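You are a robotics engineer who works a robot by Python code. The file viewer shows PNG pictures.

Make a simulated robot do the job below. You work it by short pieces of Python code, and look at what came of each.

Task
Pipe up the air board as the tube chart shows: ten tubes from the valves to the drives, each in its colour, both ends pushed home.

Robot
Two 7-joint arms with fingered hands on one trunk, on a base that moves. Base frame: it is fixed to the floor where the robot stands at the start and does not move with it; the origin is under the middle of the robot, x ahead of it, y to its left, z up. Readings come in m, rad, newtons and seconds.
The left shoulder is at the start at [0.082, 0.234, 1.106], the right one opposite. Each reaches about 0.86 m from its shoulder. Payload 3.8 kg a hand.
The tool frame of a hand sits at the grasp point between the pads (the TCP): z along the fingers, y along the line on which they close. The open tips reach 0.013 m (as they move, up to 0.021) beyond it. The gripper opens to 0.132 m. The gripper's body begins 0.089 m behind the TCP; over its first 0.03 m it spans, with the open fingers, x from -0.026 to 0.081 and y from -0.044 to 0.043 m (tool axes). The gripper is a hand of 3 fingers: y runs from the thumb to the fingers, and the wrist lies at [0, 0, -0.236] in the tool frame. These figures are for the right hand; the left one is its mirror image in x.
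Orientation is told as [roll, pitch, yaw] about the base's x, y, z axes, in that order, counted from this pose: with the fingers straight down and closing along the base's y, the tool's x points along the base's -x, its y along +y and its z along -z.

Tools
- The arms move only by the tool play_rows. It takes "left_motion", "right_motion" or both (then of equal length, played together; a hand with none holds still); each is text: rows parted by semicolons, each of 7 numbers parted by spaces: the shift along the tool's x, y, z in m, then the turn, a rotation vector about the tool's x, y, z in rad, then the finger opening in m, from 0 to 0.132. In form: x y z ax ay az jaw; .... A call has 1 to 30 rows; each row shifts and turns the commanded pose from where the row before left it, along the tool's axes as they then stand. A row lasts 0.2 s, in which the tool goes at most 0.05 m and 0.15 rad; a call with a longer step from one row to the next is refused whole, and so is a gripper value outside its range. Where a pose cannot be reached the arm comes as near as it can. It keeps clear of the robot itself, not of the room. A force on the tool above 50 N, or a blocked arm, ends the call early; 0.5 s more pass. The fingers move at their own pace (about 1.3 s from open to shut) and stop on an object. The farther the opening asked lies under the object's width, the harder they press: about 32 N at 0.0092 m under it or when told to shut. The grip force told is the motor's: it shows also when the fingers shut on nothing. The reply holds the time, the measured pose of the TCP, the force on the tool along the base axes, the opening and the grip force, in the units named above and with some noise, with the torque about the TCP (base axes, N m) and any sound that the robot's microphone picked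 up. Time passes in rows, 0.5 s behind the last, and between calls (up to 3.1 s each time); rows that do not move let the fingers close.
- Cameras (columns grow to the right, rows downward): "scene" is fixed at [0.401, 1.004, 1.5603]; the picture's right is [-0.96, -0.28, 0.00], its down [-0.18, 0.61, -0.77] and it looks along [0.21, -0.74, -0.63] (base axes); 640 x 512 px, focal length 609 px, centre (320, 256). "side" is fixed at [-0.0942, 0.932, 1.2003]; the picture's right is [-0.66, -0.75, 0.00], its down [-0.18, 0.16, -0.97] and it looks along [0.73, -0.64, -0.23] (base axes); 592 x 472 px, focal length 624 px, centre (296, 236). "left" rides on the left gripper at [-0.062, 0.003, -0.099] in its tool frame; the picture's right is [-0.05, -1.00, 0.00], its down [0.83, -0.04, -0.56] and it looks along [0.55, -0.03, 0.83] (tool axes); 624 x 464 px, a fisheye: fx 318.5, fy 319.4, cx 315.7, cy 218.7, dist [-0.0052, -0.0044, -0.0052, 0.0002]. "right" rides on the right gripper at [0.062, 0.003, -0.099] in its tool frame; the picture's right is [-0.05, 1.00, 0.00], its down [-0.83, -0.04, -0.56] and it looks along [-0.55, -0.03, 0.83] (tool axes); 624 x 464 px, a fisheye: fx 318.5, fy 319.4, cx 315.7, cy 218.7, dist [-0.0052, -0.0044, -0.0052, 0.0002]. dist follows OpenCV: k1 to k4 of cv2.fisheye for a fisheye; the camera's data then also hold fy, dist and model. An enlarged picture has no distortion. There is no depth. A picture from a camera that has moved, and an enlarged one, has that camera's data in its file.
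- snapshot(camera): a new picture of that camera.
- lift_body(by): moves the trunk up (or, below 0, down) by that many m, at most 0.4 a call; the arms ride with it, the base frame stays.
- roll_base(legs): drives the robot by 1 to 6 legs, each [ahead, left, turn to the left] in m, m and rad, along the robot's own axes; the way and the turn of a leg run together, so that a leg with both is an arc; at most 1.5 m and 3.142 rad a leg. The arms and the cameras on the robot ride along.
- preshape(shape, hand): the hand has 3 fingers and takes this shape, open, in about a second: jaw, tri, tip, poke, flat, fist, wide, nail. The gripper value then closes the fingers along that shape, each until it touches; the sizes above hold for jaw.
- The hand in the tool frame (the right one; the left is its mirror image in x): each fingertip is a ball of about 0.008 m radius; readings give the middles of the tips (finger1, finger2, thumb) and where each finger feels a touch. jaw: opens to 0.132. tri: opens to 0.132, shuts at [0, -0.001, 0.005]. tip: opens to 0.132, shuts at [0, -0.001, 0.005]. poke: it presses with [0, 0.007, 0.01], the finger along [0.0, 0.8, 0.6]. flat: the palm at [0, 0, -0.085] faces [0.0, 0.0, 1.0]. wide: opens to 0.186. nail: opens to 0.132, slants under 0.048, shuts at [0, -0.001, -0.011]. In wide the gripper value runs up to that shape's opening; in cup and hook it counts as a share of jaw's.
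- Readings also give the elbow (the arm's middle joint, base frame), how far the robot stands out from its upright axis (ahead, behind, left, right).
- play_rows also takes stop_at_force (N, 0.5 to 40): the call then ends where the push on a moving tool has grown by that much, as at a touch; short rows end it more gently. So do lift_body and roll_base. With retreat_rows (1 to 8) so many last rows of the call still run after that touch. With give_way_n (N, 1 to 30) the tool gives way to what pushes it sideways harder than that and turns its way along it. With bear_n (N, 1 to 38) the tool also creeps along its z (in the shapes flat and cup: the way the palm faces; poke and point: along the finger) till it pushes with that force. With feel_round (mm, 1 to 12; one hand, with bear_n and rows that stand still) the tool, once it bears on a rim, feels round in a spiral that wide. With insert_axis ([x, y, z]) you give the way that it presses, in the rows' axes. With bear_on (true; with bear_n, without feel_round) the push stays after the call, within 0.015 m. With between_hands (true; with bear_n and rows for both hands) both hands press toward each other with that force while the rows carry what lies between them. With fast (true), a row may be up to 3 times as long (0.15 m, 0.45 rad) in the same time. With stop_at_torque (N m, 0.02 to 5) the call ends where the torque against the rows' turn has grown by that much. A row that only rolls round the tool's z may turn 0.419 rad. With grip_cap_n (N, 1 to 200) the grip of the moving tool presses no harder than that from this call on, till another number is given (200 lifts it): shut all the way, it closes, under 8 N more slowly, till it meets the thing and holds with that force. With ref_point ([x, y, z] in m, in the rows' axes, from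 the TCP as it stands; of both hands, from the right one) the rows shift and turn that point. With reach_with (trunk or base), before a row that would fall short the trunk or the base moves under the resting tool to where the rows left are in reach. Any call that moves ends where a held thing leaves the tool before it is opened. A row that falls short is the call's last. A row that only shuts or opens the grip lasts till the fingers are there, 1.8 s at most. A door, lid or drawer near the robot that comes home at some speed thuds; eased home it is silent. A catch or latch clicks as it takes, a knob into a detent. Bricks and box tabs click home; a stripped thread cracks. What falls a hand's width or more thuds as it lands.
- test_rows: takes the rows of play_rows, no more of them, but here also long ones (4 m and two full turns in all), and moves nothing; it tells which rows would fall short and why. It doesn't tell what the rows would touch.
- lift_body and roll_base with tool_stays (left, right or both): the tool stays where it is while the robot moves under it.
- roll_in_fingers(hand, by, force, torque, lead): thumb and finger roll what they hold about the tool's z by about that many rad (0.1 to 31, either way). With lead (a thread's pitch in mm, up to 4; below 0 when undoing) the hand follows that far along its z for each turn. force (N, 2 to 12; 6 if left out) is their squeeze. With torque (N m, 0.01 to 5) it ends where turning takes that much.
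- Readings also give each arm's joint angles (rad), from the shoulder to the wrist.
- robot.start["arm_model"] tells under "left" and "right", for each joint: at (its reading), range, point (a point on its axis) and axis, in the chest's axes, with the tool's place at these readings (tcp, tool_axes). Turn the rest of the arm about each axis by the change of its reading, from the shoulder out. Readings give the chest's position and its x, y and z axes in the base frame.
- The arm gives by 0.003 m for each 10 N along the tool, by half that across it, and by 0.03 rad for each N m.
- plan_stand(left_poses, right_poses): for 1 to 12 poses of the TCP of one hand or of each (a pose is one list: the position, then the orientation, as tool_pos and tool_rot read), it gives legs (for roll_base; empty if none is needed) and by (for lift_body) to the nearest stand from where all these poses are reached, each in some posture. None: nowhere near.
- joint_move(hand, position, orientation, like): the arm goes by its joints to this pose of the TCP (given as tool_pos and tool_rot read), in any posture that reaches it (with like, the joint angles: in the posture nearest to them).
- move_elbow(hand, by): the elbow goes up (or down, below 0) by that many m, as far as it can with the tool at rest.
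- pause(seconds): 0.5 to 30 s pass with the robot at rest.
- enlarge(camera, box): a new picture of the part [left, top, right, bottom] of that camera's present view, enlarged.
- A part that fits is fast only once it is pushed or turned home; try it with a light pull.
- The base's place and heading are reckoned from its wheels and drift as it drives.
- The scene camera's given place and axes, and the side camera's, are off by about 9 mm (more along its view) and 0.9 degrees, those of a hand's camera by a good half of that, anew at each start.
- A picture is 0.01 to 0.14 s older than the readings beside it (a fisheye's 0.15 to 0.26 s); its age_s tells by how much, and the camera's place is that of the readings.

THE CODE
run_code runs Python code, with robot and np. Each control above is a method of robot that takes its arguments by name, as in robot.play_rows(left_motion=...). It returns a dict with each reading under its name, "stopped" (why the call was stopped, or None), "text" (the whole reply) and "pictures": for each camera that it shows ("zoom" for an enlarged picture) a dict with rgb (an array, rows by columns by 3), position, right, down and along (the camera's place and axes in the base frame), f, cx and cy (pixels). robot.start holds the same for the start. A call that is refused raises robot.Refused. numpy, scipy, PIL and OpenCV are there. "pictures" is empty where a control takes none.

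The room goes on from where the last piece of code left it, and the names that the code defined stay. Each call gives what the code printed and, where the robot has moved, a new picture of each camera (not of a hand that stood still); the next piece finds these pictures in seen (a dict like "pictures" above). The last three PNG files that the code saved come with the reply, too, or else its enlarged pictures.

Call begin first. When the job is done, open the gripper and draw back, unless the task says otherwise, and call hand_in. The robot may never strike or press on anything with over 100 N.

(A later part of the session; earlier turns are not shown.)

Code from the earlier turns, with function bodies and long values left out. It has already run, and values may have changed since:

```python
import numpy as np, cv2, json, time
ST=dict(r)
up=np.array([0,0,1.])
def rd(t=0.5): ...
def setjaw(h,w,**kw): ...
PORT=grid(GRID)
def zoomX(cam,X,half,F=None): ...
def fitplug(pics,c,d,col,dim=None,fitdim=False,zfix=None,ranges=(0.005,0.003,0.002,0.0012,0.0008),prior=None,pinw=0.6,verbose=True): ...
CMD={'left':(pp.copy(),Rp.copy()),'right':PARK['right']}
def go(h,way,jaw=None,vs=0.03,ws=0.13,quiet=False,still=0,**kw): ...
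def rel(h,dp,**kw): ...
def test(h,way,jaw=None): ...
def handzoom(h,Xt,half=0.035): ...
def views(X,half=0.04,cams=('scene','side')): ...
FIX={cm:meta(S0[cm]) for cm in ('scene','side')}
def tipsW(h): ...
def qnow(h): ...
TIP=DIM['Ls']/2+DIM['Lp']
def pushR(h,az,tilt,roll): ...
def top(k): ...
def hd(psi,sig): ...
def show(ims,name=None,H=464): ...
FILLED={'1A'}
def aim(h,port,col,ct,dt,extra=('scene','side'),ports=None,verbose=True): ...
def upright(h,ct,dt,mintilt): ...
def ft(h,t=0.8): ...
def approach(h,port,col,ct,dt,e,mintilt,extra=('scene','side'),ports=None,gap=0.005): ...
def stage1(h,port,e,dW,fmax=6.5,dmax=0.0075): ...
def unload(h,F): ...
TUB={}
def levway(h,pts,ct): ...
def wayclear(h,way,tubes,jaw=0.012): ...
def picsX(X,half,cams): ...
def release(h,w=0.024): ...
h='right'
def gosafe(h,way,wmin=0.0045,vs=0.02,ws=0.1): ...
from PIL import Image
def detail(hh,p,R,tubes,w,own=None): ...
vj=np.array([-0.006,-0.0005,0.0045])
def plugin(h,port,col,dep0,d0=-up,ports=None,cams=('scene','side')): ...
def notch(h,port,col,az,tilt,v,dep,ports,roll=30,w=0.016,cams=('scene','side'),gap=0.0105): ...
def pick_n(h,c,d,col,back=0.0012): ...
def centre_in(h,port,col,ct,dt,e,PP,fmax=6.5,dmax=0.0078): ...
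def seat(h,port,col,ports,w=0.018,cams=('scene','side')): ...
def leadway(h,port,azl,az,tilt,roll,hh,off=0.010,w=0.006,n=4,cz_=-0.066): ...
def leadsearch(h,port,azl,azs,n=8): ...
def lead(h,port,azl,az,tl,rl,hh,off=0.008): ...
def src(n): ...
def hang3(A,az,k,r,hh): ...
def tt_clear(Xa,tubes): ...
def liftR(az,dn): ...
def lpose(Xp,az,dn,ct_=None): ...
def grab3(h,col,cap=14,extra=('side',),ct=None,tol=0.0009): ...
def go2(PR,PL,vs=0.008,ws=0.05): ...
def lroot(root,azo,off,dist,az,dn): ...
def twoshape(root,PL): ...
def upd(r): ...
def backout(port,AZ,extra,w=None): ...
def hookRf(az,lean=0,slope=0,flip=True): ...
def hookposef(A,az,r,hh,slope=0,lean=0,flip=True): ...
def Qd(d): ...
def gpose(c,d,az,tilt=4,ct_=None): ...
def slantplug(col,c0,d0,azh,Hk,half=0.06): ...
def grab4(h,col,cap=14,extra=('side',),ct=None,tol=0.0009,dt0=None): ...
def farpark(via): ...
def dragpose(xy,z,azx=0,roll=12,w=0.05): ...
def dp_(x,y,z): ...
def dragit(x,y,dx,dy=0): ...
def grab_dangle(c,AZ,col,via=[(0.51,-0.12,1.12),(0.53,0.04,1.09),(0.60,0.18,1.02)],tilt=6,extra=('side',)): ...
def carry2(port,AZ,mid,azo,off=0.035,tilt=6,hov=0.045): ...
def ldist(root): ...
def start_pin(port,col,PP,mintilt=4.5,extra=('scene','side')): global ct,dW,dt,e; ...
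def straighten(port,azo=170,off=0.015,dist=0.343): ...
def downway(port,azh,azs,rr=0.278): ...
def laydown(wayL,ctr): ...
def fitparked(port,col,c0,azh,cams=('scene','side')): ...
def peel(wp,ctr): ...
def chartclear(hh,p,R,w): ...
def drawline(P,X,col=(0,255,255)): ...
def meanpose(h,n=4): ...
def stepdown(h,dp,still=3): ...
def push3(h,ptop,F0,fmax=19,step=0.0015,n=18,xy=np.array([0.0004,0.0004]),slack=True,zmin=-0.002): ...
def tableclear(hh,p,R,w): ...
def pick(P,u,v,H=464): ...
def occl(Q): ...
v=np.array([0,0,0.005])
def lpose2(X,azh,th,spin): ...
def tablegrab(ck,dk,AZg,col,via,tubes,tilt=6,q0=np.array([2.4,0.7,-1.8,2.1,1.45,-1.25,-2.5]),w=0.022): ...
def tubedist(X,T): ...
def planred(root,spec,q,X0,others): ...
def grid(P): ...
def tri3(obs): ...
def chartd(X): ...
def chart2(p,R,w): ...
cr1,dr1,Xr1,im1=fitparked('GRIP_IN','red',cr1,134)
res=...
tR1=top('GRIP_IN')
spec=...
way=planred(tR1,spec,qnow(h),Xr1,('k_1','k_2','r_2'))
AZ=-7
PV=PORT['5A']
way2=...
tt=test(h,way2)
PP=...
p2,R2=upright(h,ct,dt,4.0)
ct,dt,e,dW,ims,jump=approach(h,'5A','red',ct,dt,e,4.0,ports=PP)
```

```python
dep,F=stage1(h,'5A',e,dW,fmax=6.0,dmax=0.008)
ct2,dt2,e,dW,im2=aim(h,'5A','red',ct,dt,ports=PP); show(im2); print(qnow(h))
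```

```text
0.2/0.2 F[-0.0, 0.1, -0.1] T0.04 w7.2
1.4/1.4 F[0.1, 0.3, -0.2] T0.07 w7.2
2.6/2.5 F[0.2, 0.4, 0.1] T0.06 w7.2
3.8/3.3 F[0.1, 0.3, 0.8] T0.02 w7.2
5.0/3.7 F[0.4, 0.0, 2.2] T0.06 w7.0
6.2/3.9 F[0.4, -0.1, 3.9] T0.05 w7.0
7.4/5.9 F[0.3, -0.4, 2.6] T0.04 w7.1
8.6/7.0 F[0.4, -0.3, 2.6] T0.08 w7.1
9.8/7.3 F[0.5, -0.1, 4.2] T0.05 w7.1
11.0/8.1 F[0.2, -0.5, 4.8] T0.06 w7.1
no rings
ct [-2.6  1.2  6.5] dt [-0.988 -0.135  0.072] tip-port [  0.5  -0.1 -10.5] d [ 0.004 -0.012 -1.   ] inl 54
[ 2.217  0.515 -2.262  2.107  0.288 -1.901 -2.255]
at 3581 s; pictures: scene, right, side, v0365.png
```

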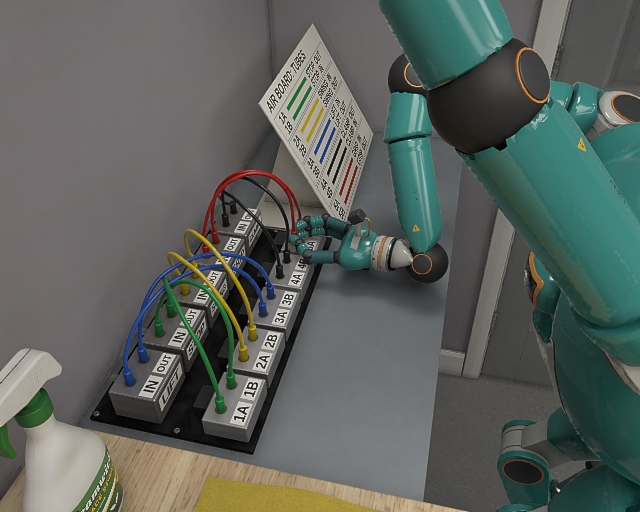

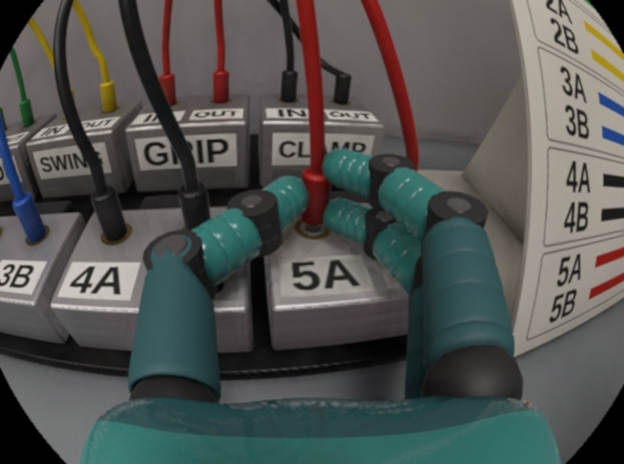

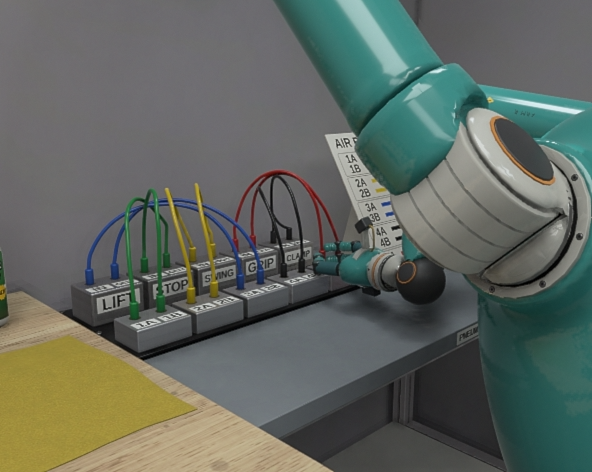

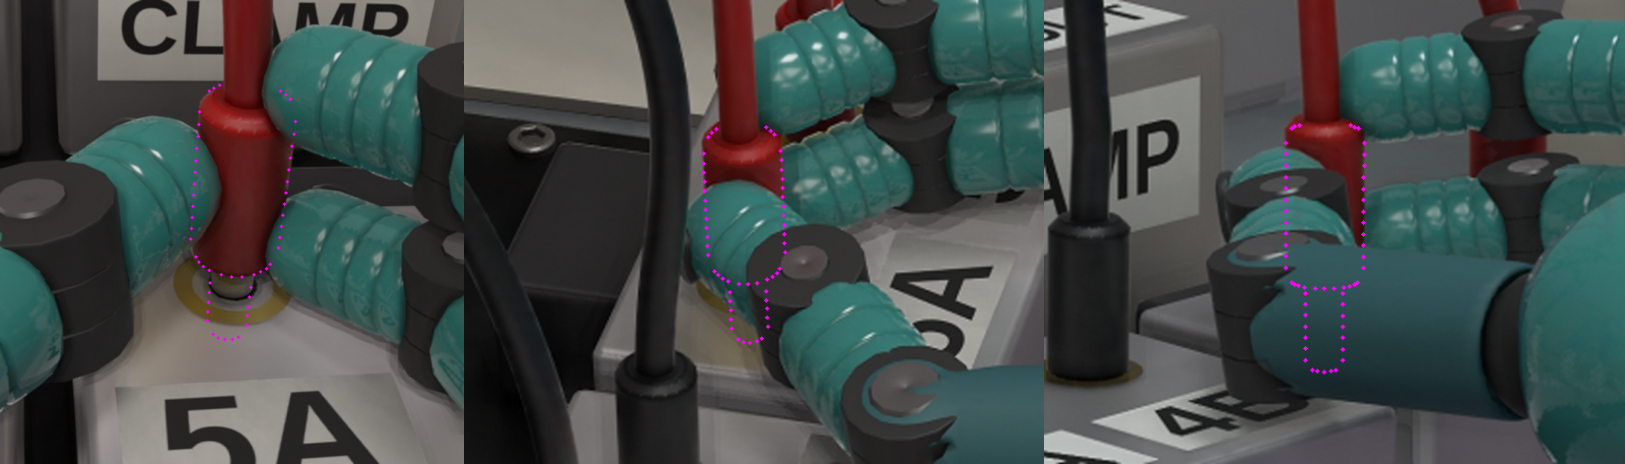

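```python
unload(h,F); PN=['5A']
ptop,ims=notch(h,'5A','red',AZ,10,vj,0.0095,PN,gap=0.0095); print(ptop,qnow(h)); show(ims)
Xv=np.array([PORT['5A']+[0,0,z] for z in np.arange(0,0.09,0.01)]); rd()
pics=picsX(top('5A')+[0,0,0.02],0.04,('scene','side','right')); print(np.round(tipsW(h)-PORT['5A'],4))
show([drawline(P,np.vstack([Xv,tipsW(h)])) for P in pics],H=500)
```

```text
no rings
F [-0.09 -0.06  0.05]
no rings
5A depth 9.1 lean [-2.3  2.5] inl 66
notch error [ 2.5 -1.1  0.6]
[0.6691 0.1781 0.9207] [ 2.409  0.538 -2.302  2.182  0.452 -1.717 -2.583]
[[ 0.003  -0.0068  0.0623]
 [-0.0019 -0.0176  0.0416]
 [ 0.0003  0.0175  0.0363]]
at 3589 s; pictures: scene, right, side, v0366.png, v0367.png
```

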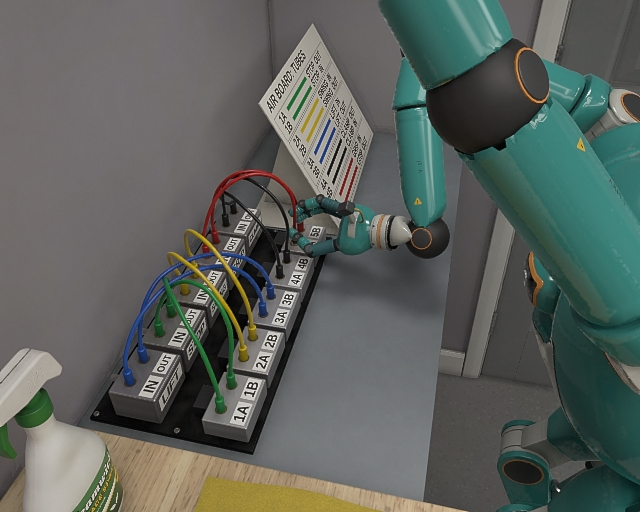

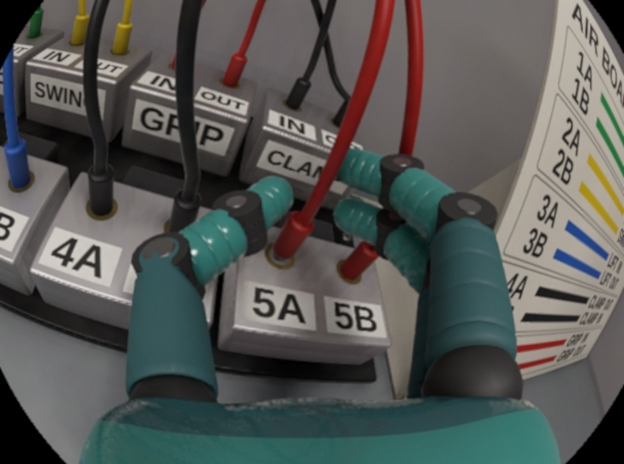

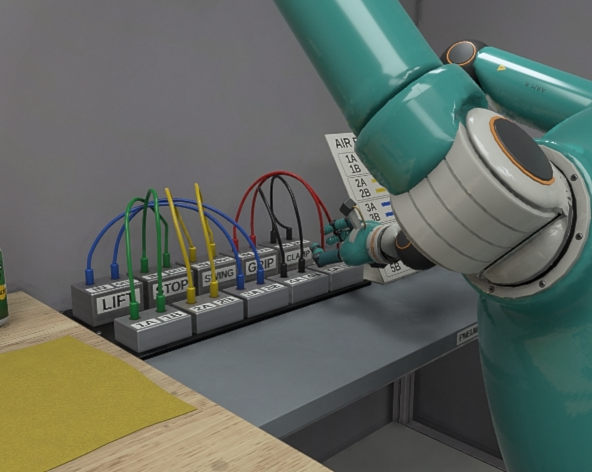

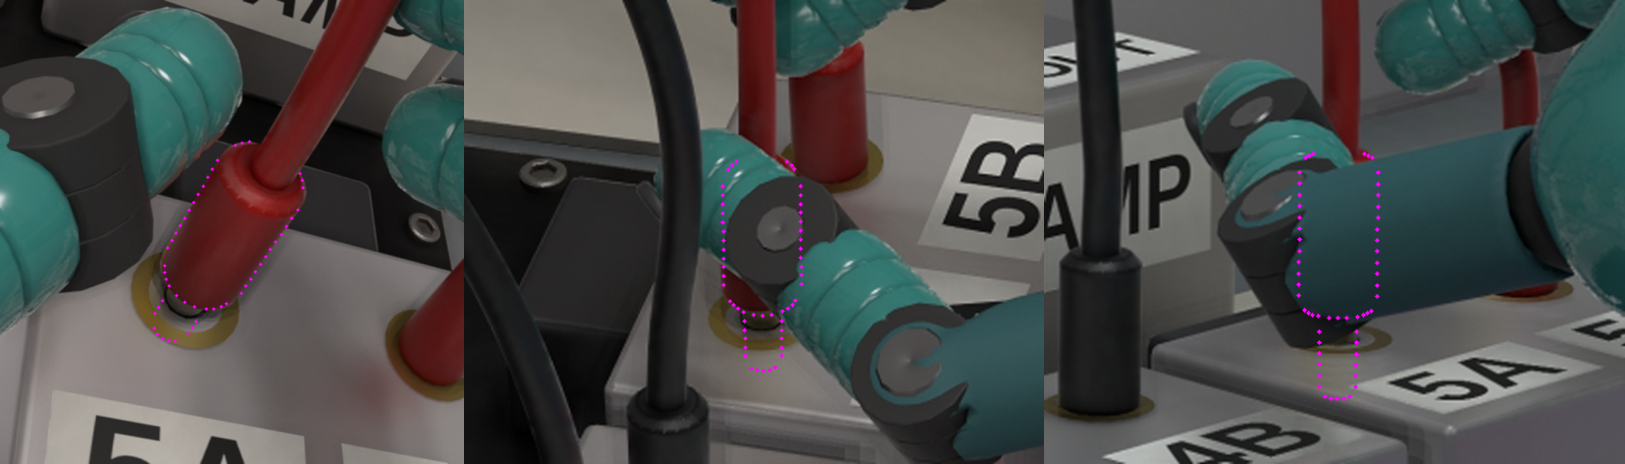

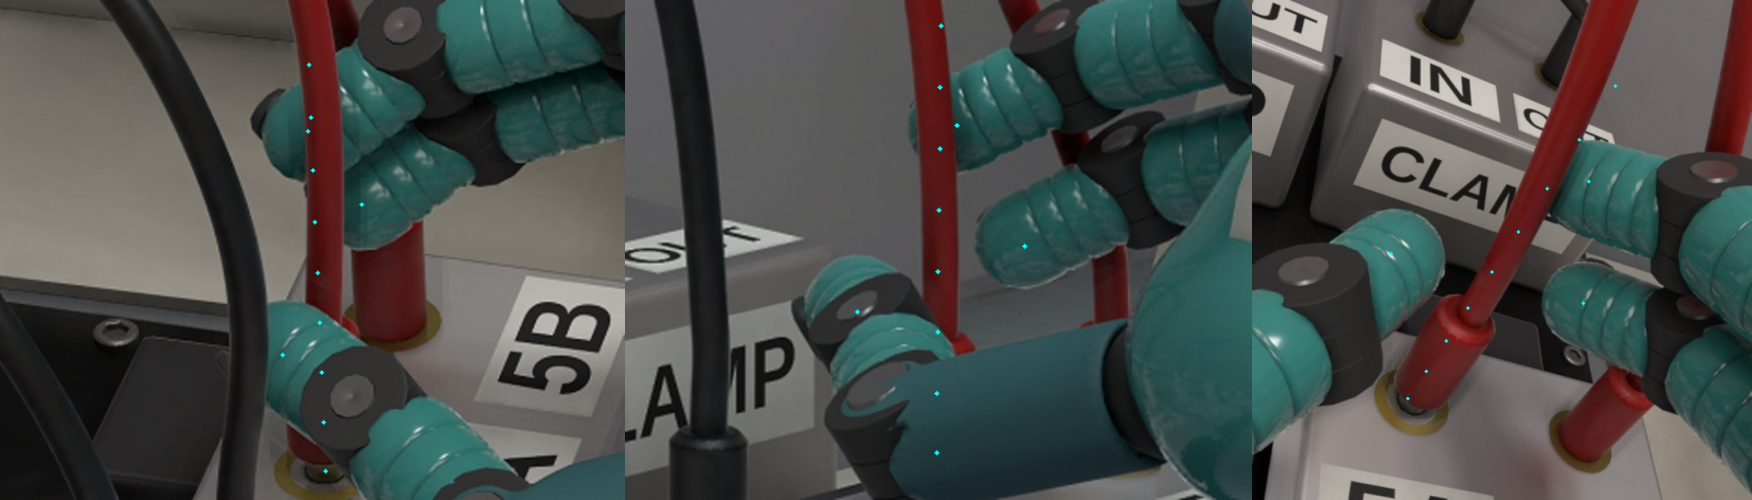

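```python
rel(h,[0,0,-0.0012],vs=0.002,quiet=True); F0,T0=ft(h)
setjaw(h,0.0,grip_cap_n=14); p,R=meanpose(h,3); print('notch-ptop',np.round((p+R@vj-ptop)*1e3,1),ST[h+'_grip_width'],ft(h)[0]); print(np.round(tipsW(h)-ptop,4))
show([handzoom(h,vj,0.03)['rgb']]+[P['rgb'] for P in views(top('5A')+[0,0,0.01],0.03)])
```

```text
notch-ptop [ 0.3 -1.   8.9] 0.0 [-0.23 -0.03  0.4 ]
[[ 0.0061  0.0014  0.0273]
 [-0.0001 -0.0099  0.007 ]
 [ 0.0025  0.0114  0.0087]]
at 3594 s; pictures: scene, right, side, v0368.png
```

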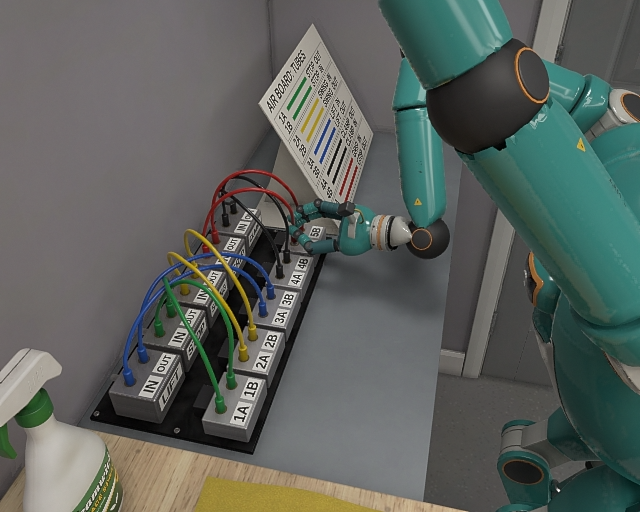

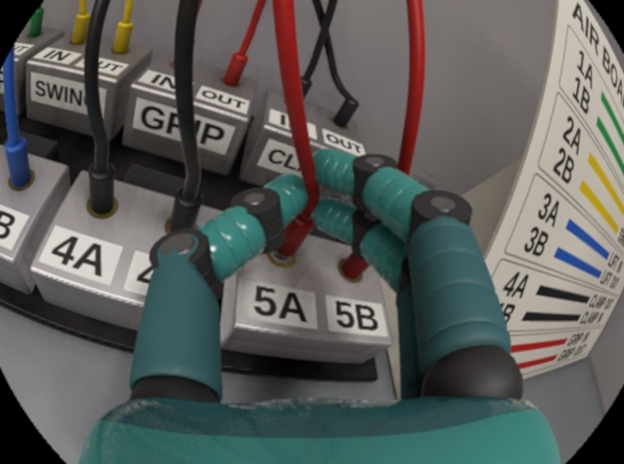

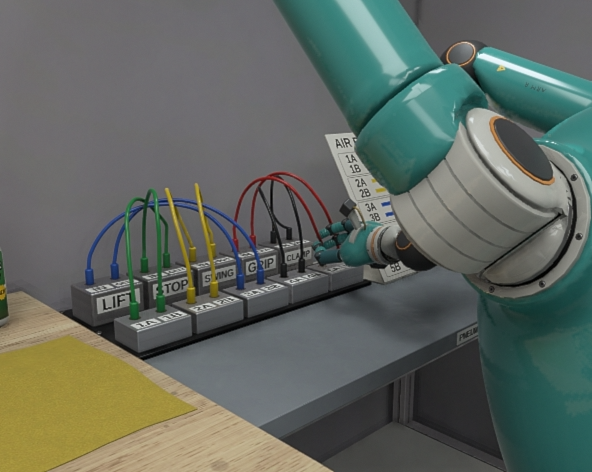

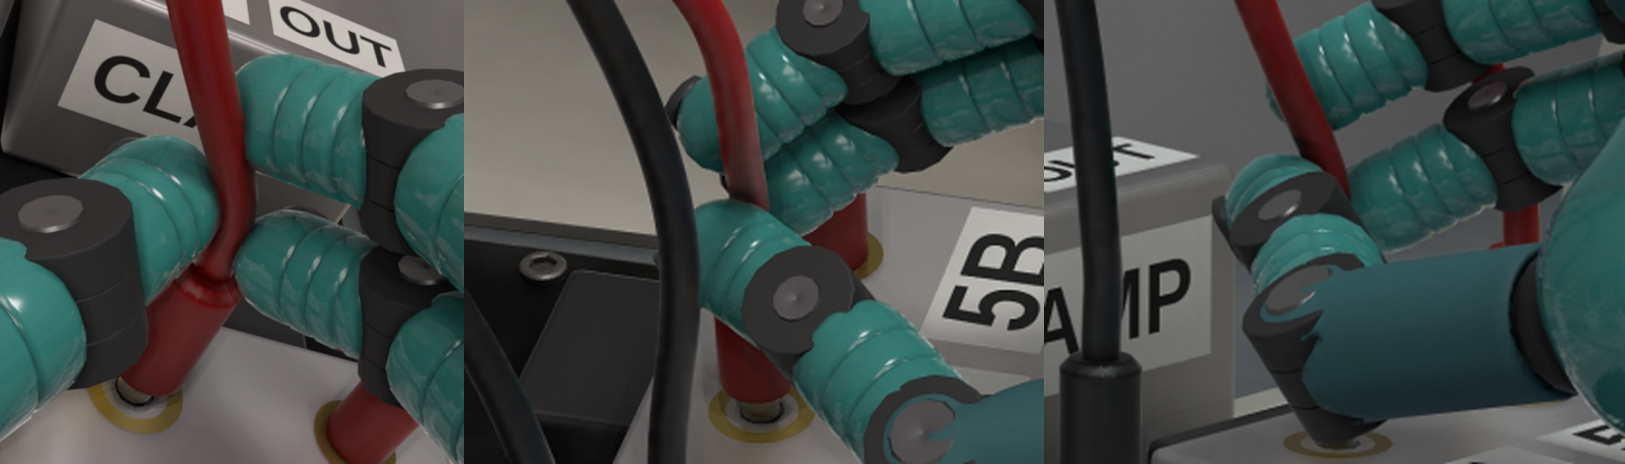

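```python
sn=push3(h,ptop,F0,xy=np.array([0.0004,-0.0002]),zmin=-0.004); print(sn,ft(h)[0])
if sn:
    release(h,0.017); FILLED.add('5A'); c,d,pt_,pt,Rt,ims=plugin(h,'5A','red',0.0143,ports=PN); show(ims)
else: show([handzoom(h,vj,0.03)['rgb']]+[P['rgb'] for P in views(top('5A')+[0,0,0.01],0.03)])
```

```text
[-0.4 -0.8  6.8] [-0.2  0.5  2. ] w0.0 L0.4 
[-0.3 -1.   6.5] [-0.5  0.3  2.8] w0.0 L-0.2 
[0.2 1.7 7.1] [-0.9  0.2  3.9] w0.0 L-0.3 
[ 0.1 -0.   6.1] [-0.6  0.7  6. ] w0.0 L-0.2 
[-0.6 -0.7  6.7] [-1.3  0.6  7. ] w0.0 L-0.2 
[ 0.9 -0.1  4.2] [-1.1  0.4  9.3] w0.0 L-0.0 
[ 0.9 -0.3  4. ] [-1.6  0.3 11.1] w0.0 L-0.1 
SOUND ['heard: snap']
[-0.4 -1.2  0.5] [-0.6 -0.1  9.3] w0.0 L-0.1 ['heard: snap']
lat [ 0.4 -0.1]
True [-0.91  0.59  8.51]
right at [0.6663 0.1816 0.9262] cmd-meas [-0.4 -1.5 -6.5] 0.8deg F [-1.2, 0.4, 11.1] w 0.0 g 13.9 q [ 2.38  0.51 -2.31  2.16  0.43 -1.74 -2.56]
home push [-1.58  0.46 12.2 ]
no rings
5A depth 16.6 lean [-1.6 -1.6] inl 47
at 3607 s; pictures: scene, right, side, v0369.png
```

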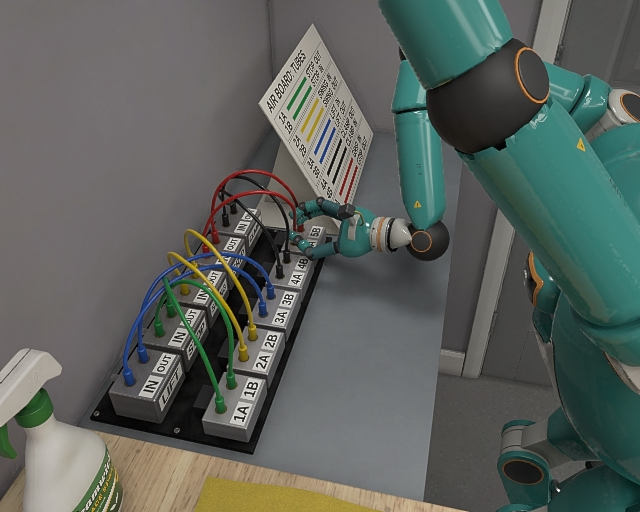

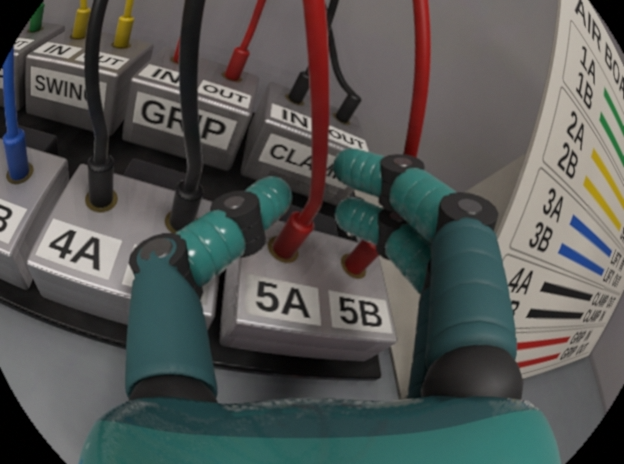

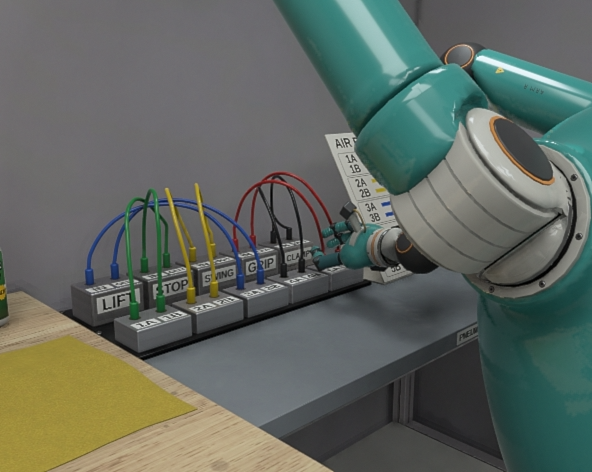

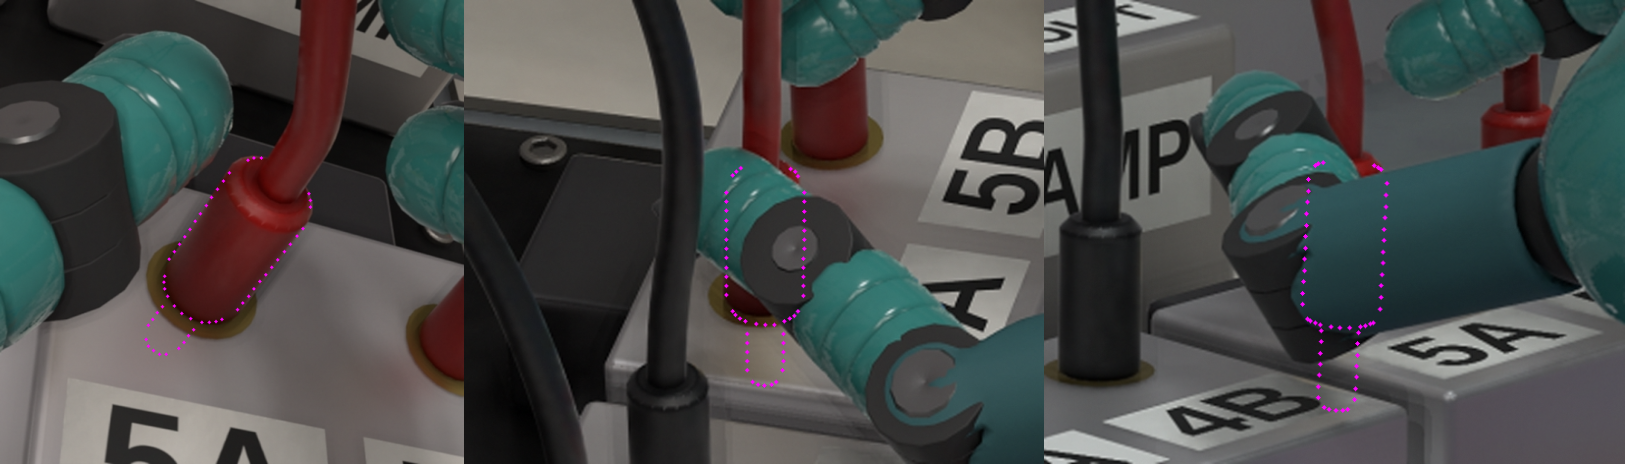

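```python
p,R=CMD[h]; R1=pushR(h,AZ,14,30)
way=[(p-0.028*hd(AZ,0)+[0,0,0.005],R1)]+levway(h,[([0.622,0.185,0.955],-6,24),([0.59,0.21,1.0],-6,42)],v)
wayclear(h,way,[TUB['k_1'],TUB['k_2'],TUB['r_2']],jaw=0.017); print([chart2(*P,0.018) for P in way]); tt=test(h,way); print(tt[:200])
if 'every row' in tt:
    for P in way: go(h,P,vs=0.01,ws=0.07,quiet=True); print(ft(h)[0],end=' ')
    rd(1.0); print(qnow(h))
print(list(PORT),sorted(FILLED))
names=list(PORT)
for cm in ('side','scene'):
    tiles=[]
    for k in names:
        P=zoomX(cm,PORT[k]+[0,0,0.012],0.022,FIX[cm]); im=cv2.resize(P['rgb'],(360,290),interpolation=cv2.INTER_AREA); cv2.putText(im,k,(5,22),0,0.7,(255,0,255),2); tiles.append(im)
    Image.fromarray(np.vstack([np.hstack(tiles[i*5:i*5+5]) for i in range(4)])).save(f'all_{cm}.png')
```

```text
room 0.011 tubes [0.048 0.01  0.006]
room 0.019 tubes [0.057 0.029 0.025]
room 0.045 tubes [0.07  0.04  0.039]
['60.0', '76.5', '125.1']
every row is in reach
[ 0.17 -0.08  0.26] [-0.13  0.16  0.06] [ 0.05  0.22 -0.1 ] [ 2.553  0.876 -1.791  2.302  1.148 -1.447 -2.576]
['1A', '1B', '2A', '2B', '3A', '3B', '4A', '4B', '5A', '5B', 'LIFT_IN', 'LIFT_OUT', 'STOP_IN', 'STOP_OUT', 'SWING_IN', 'SWING_OUT', 'GRIP_IN', 'GRIP_OUT', 'CLAMP_IN', 'CLAMP_OUT'] ['1A', '1B', '2A', '2B', '3A', '3B', '4A', '4B', '5A', '5B', 'CLAMP_IN', 'CLAMP_OUT', 'GRIP_IN', 'GRIP_OUT', 'LIFT_IN', 'LIFT_OUT', 'STOP_IN', 'STOP_OUT', 'SWING_IN', 'SWING_OUT']
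at 3615 s; pictures: scene, right, left, side, all_side.png, all_scene.png
```

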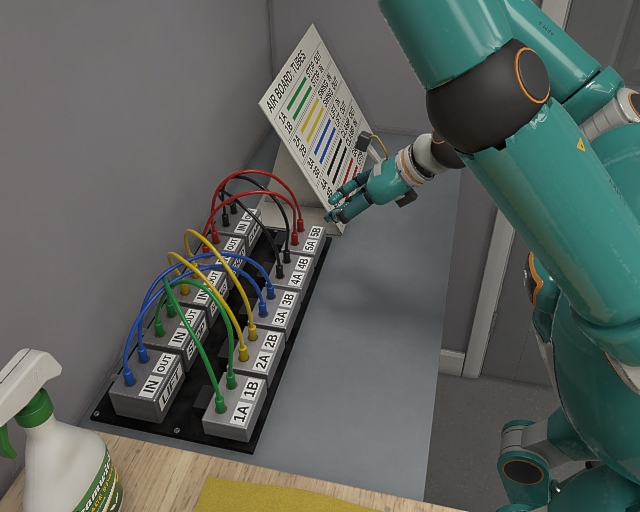

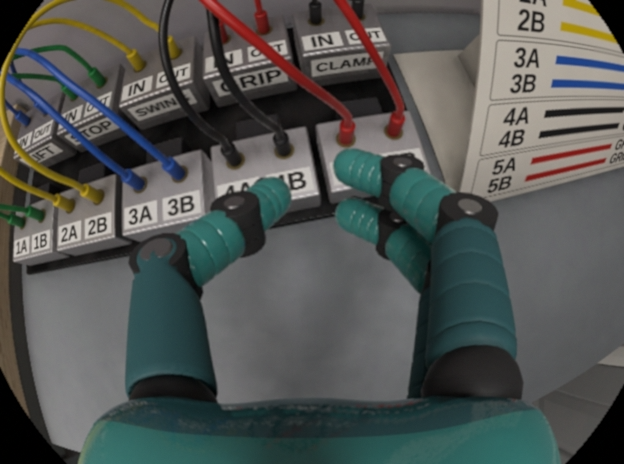

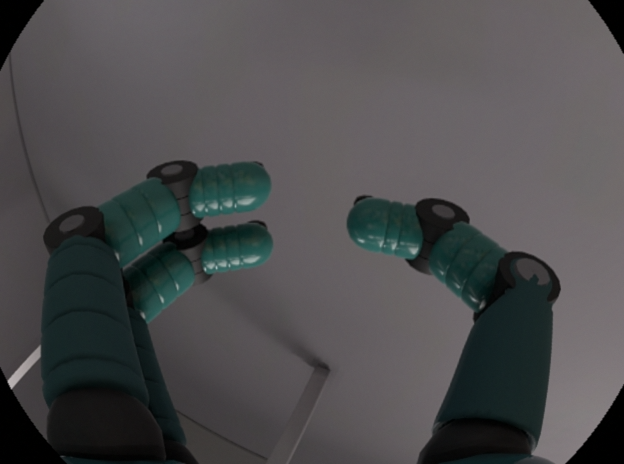

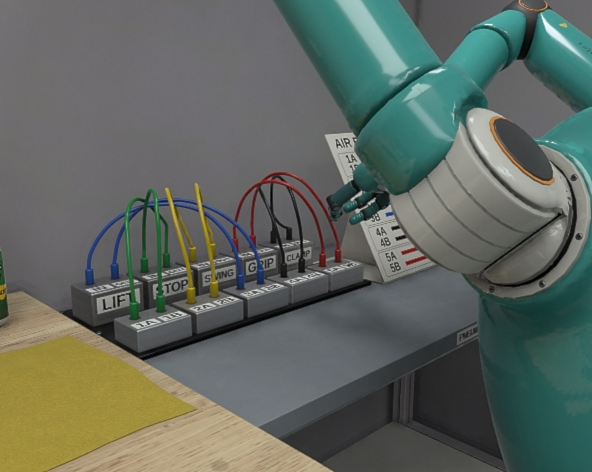

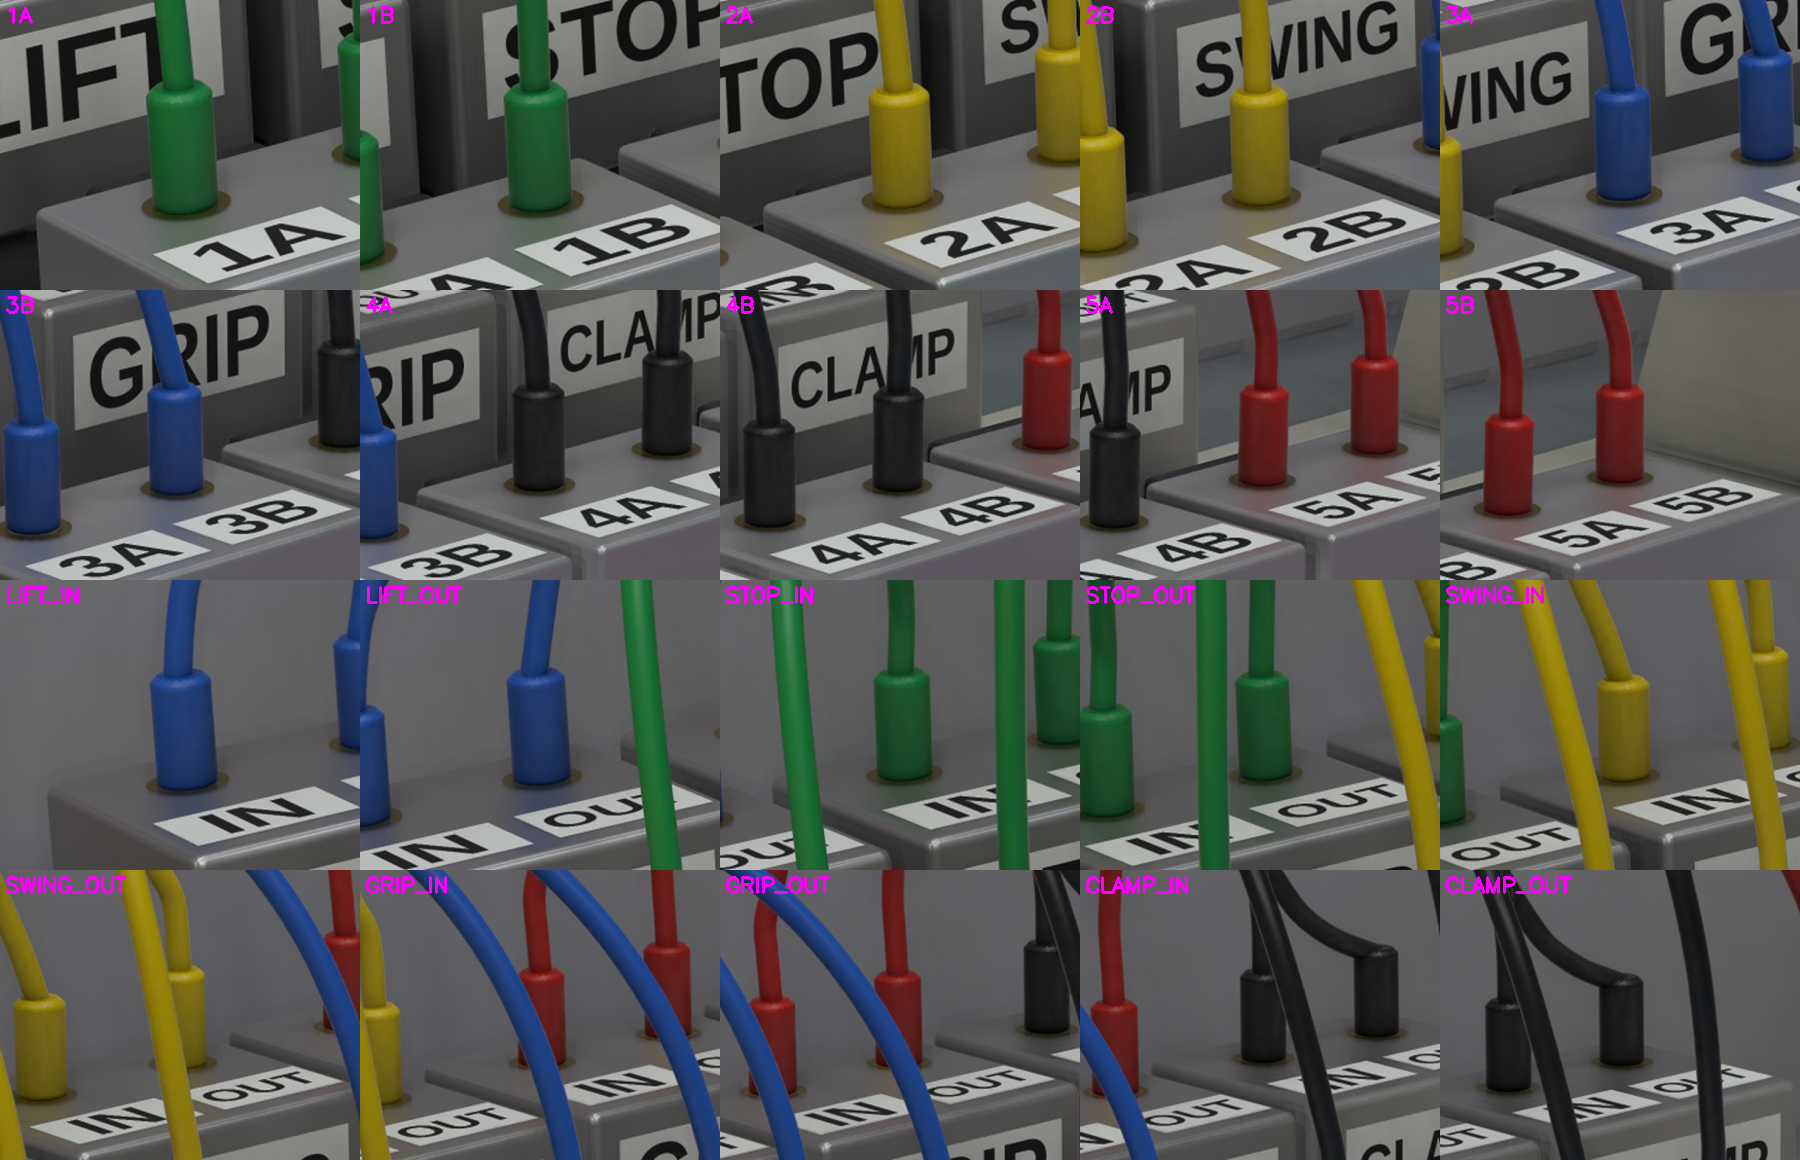

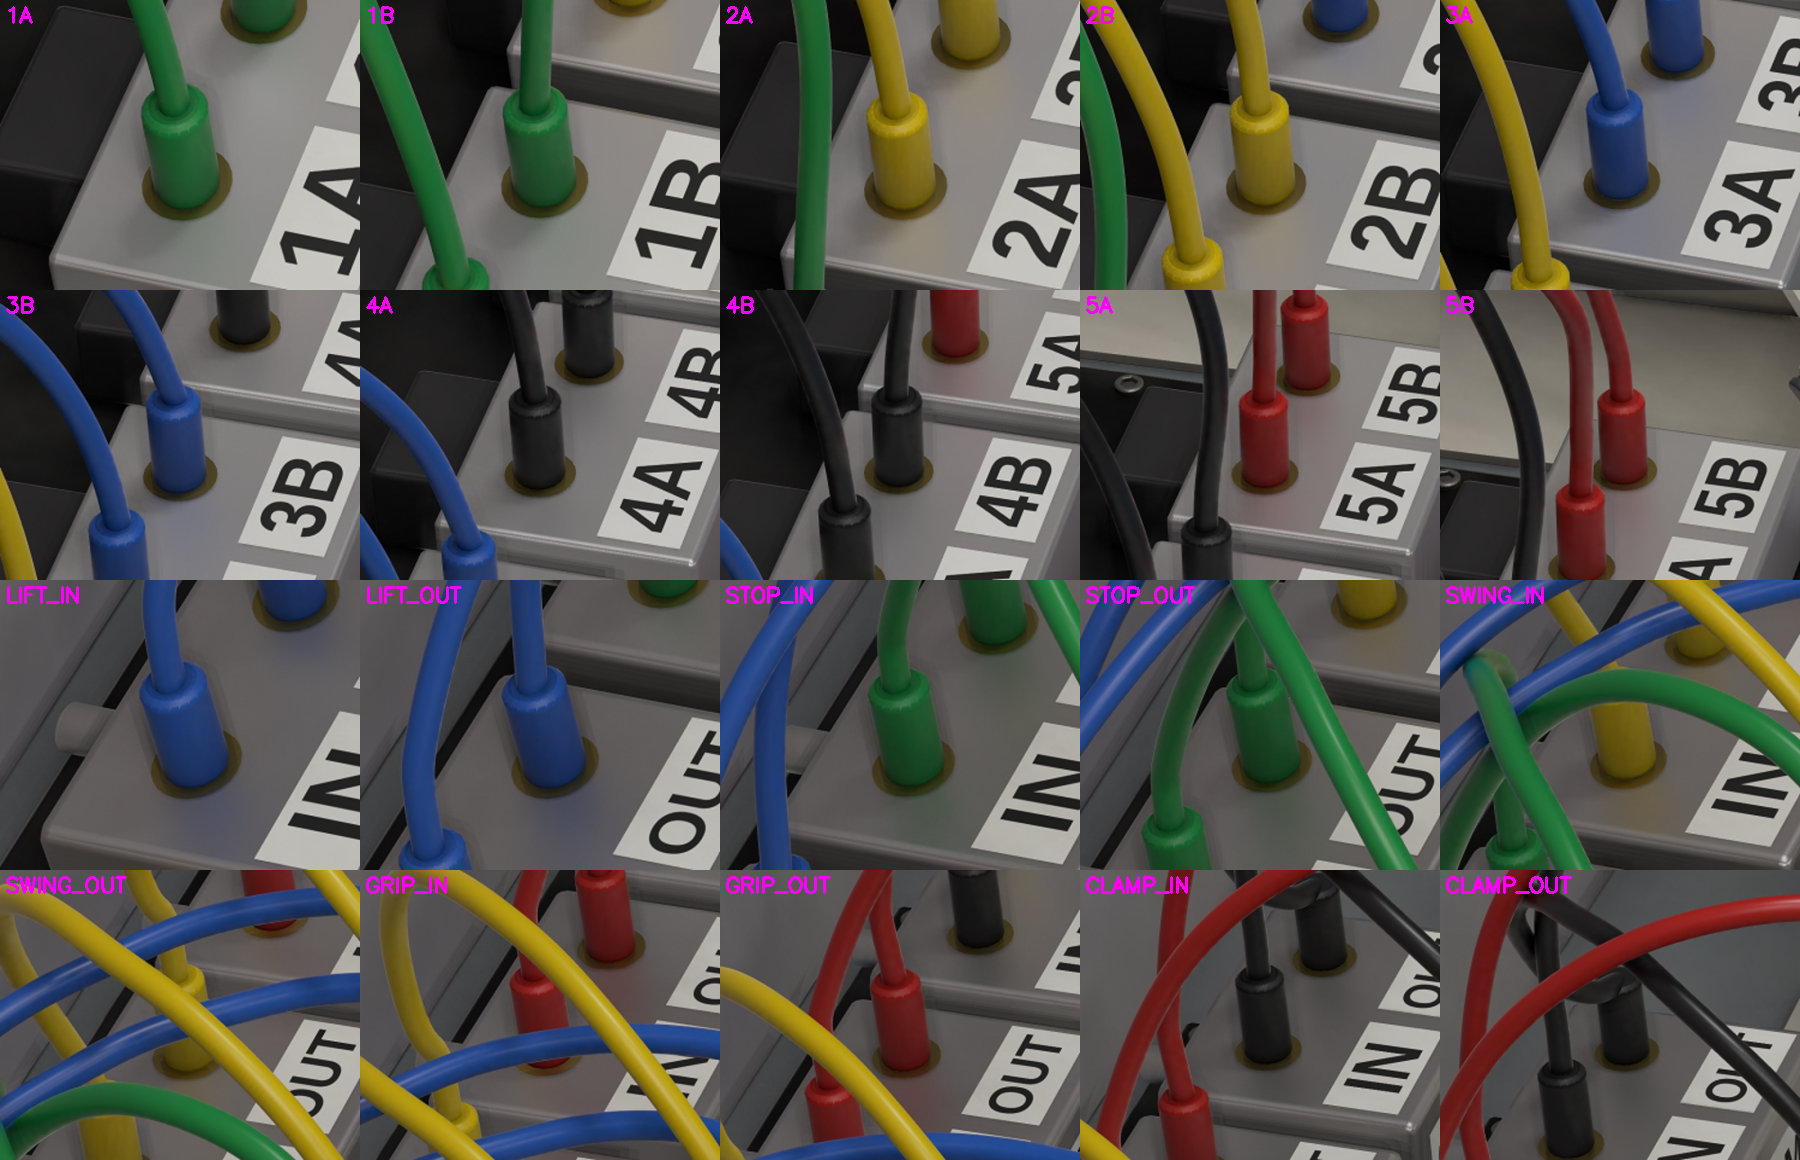

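```python
COLS={'1':'green','2':'yellow','3':'blue','4':'black','5':'red','LIFT':'blue','STOP':'green','SWING':'yellow','GRIP':'red','CLAMP':'black'}
for k in PORT:
    col=COLS[k[0]] if k[0].isdigit() else COLS[k.split('_')[0]]
    c0=PORT[k]+up*(TIP-0.0148); pics=views(c0,0.022)
    c,d,_,inl=fitplug(pics,c0,-up,col,ranges=(0.002,0.001,0.0008),prior=lambda c,d:np.r_[((c+(TIP-0.003)*d-PORT[k])*2000)[:2],d[:2]*5],verbose=False)
    print(k,'%.1f'%((PORT[k][2]-(c+TIP*d)[2])*1e3),np.round(np.degrees(-d[:2]),1),inl,end=' | ')
tiles=[]
for k in ('3A','3B','2B','SWING_OUT','SWING_IN','GRIP_IN'):
    P=zoomX('side',PORT[k]+[0,0,0.003],0.011,FIX['side']); im=cv2.resize(P['rgb'],(592,472)); cv2.putText(im,k,(5,22),0,0.7,(255,0,255),2); tiles.append(im)
Image.fromarray(np.vstack([np.hstack(tiles[:3]),np.hstack(tiles[3:])])).save('seat1.png')
show([P['rgb'] for P in views(top('CLAMP_OUT')+[0,0.025,0.02],0.05)]+[handzoom(h,CMD[h][1].T@(top('CLAMP_OUT')+[0,0.02,0.01]-CMD[h][0]),0.05)['rgb']],H=600)
```

```text
1A 14.9 [-0.1  0.1] 81 | 1B 14.9 [-0.5 -0.1] 75 | 2A 15.7 [ 0.  -0.3] 63 | 2B 15.6 [-0.2 -0.1] 61 | 3A 14.2 [0.2 0. ] 91 | 3B 14.6 [0.4 0.4] 85 | 4A 14.8 [0.4 0.2] 74 | 4B 14.8 [-0.7  0.2] 80 | 5A 15.1 [-0.3 -0.7] 78 | 5B 14.7 [0.1 1. ] 83 | LIFT_IN 14.7 [-0.2 -0.1] 83 | LIFT_OUT 14.6 [-0.2 -0.1] 87 | STOP_IN 14.7 [-1.4 -0.6] 90 | STOP_OUT 14.8 [ 0.1 -0.4] 85 | SWING_IN 15.6 [ 0.1 -0.8] 58 | SWING_OUT 15.2 [-0.4 -2.3] 38 | GRIP_IN 14.7 [0.  0.2] 58 | GRIP_OUT 14.8 [ 0.2 -0. ] 71 | CLAMP_IN 14.8 [-0.1  0.1] 73 | CLAMP_OUT 14.9 [0.4 0.3] 67 |
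at 3615 s; pictures: seat1.png, v0370.png
```

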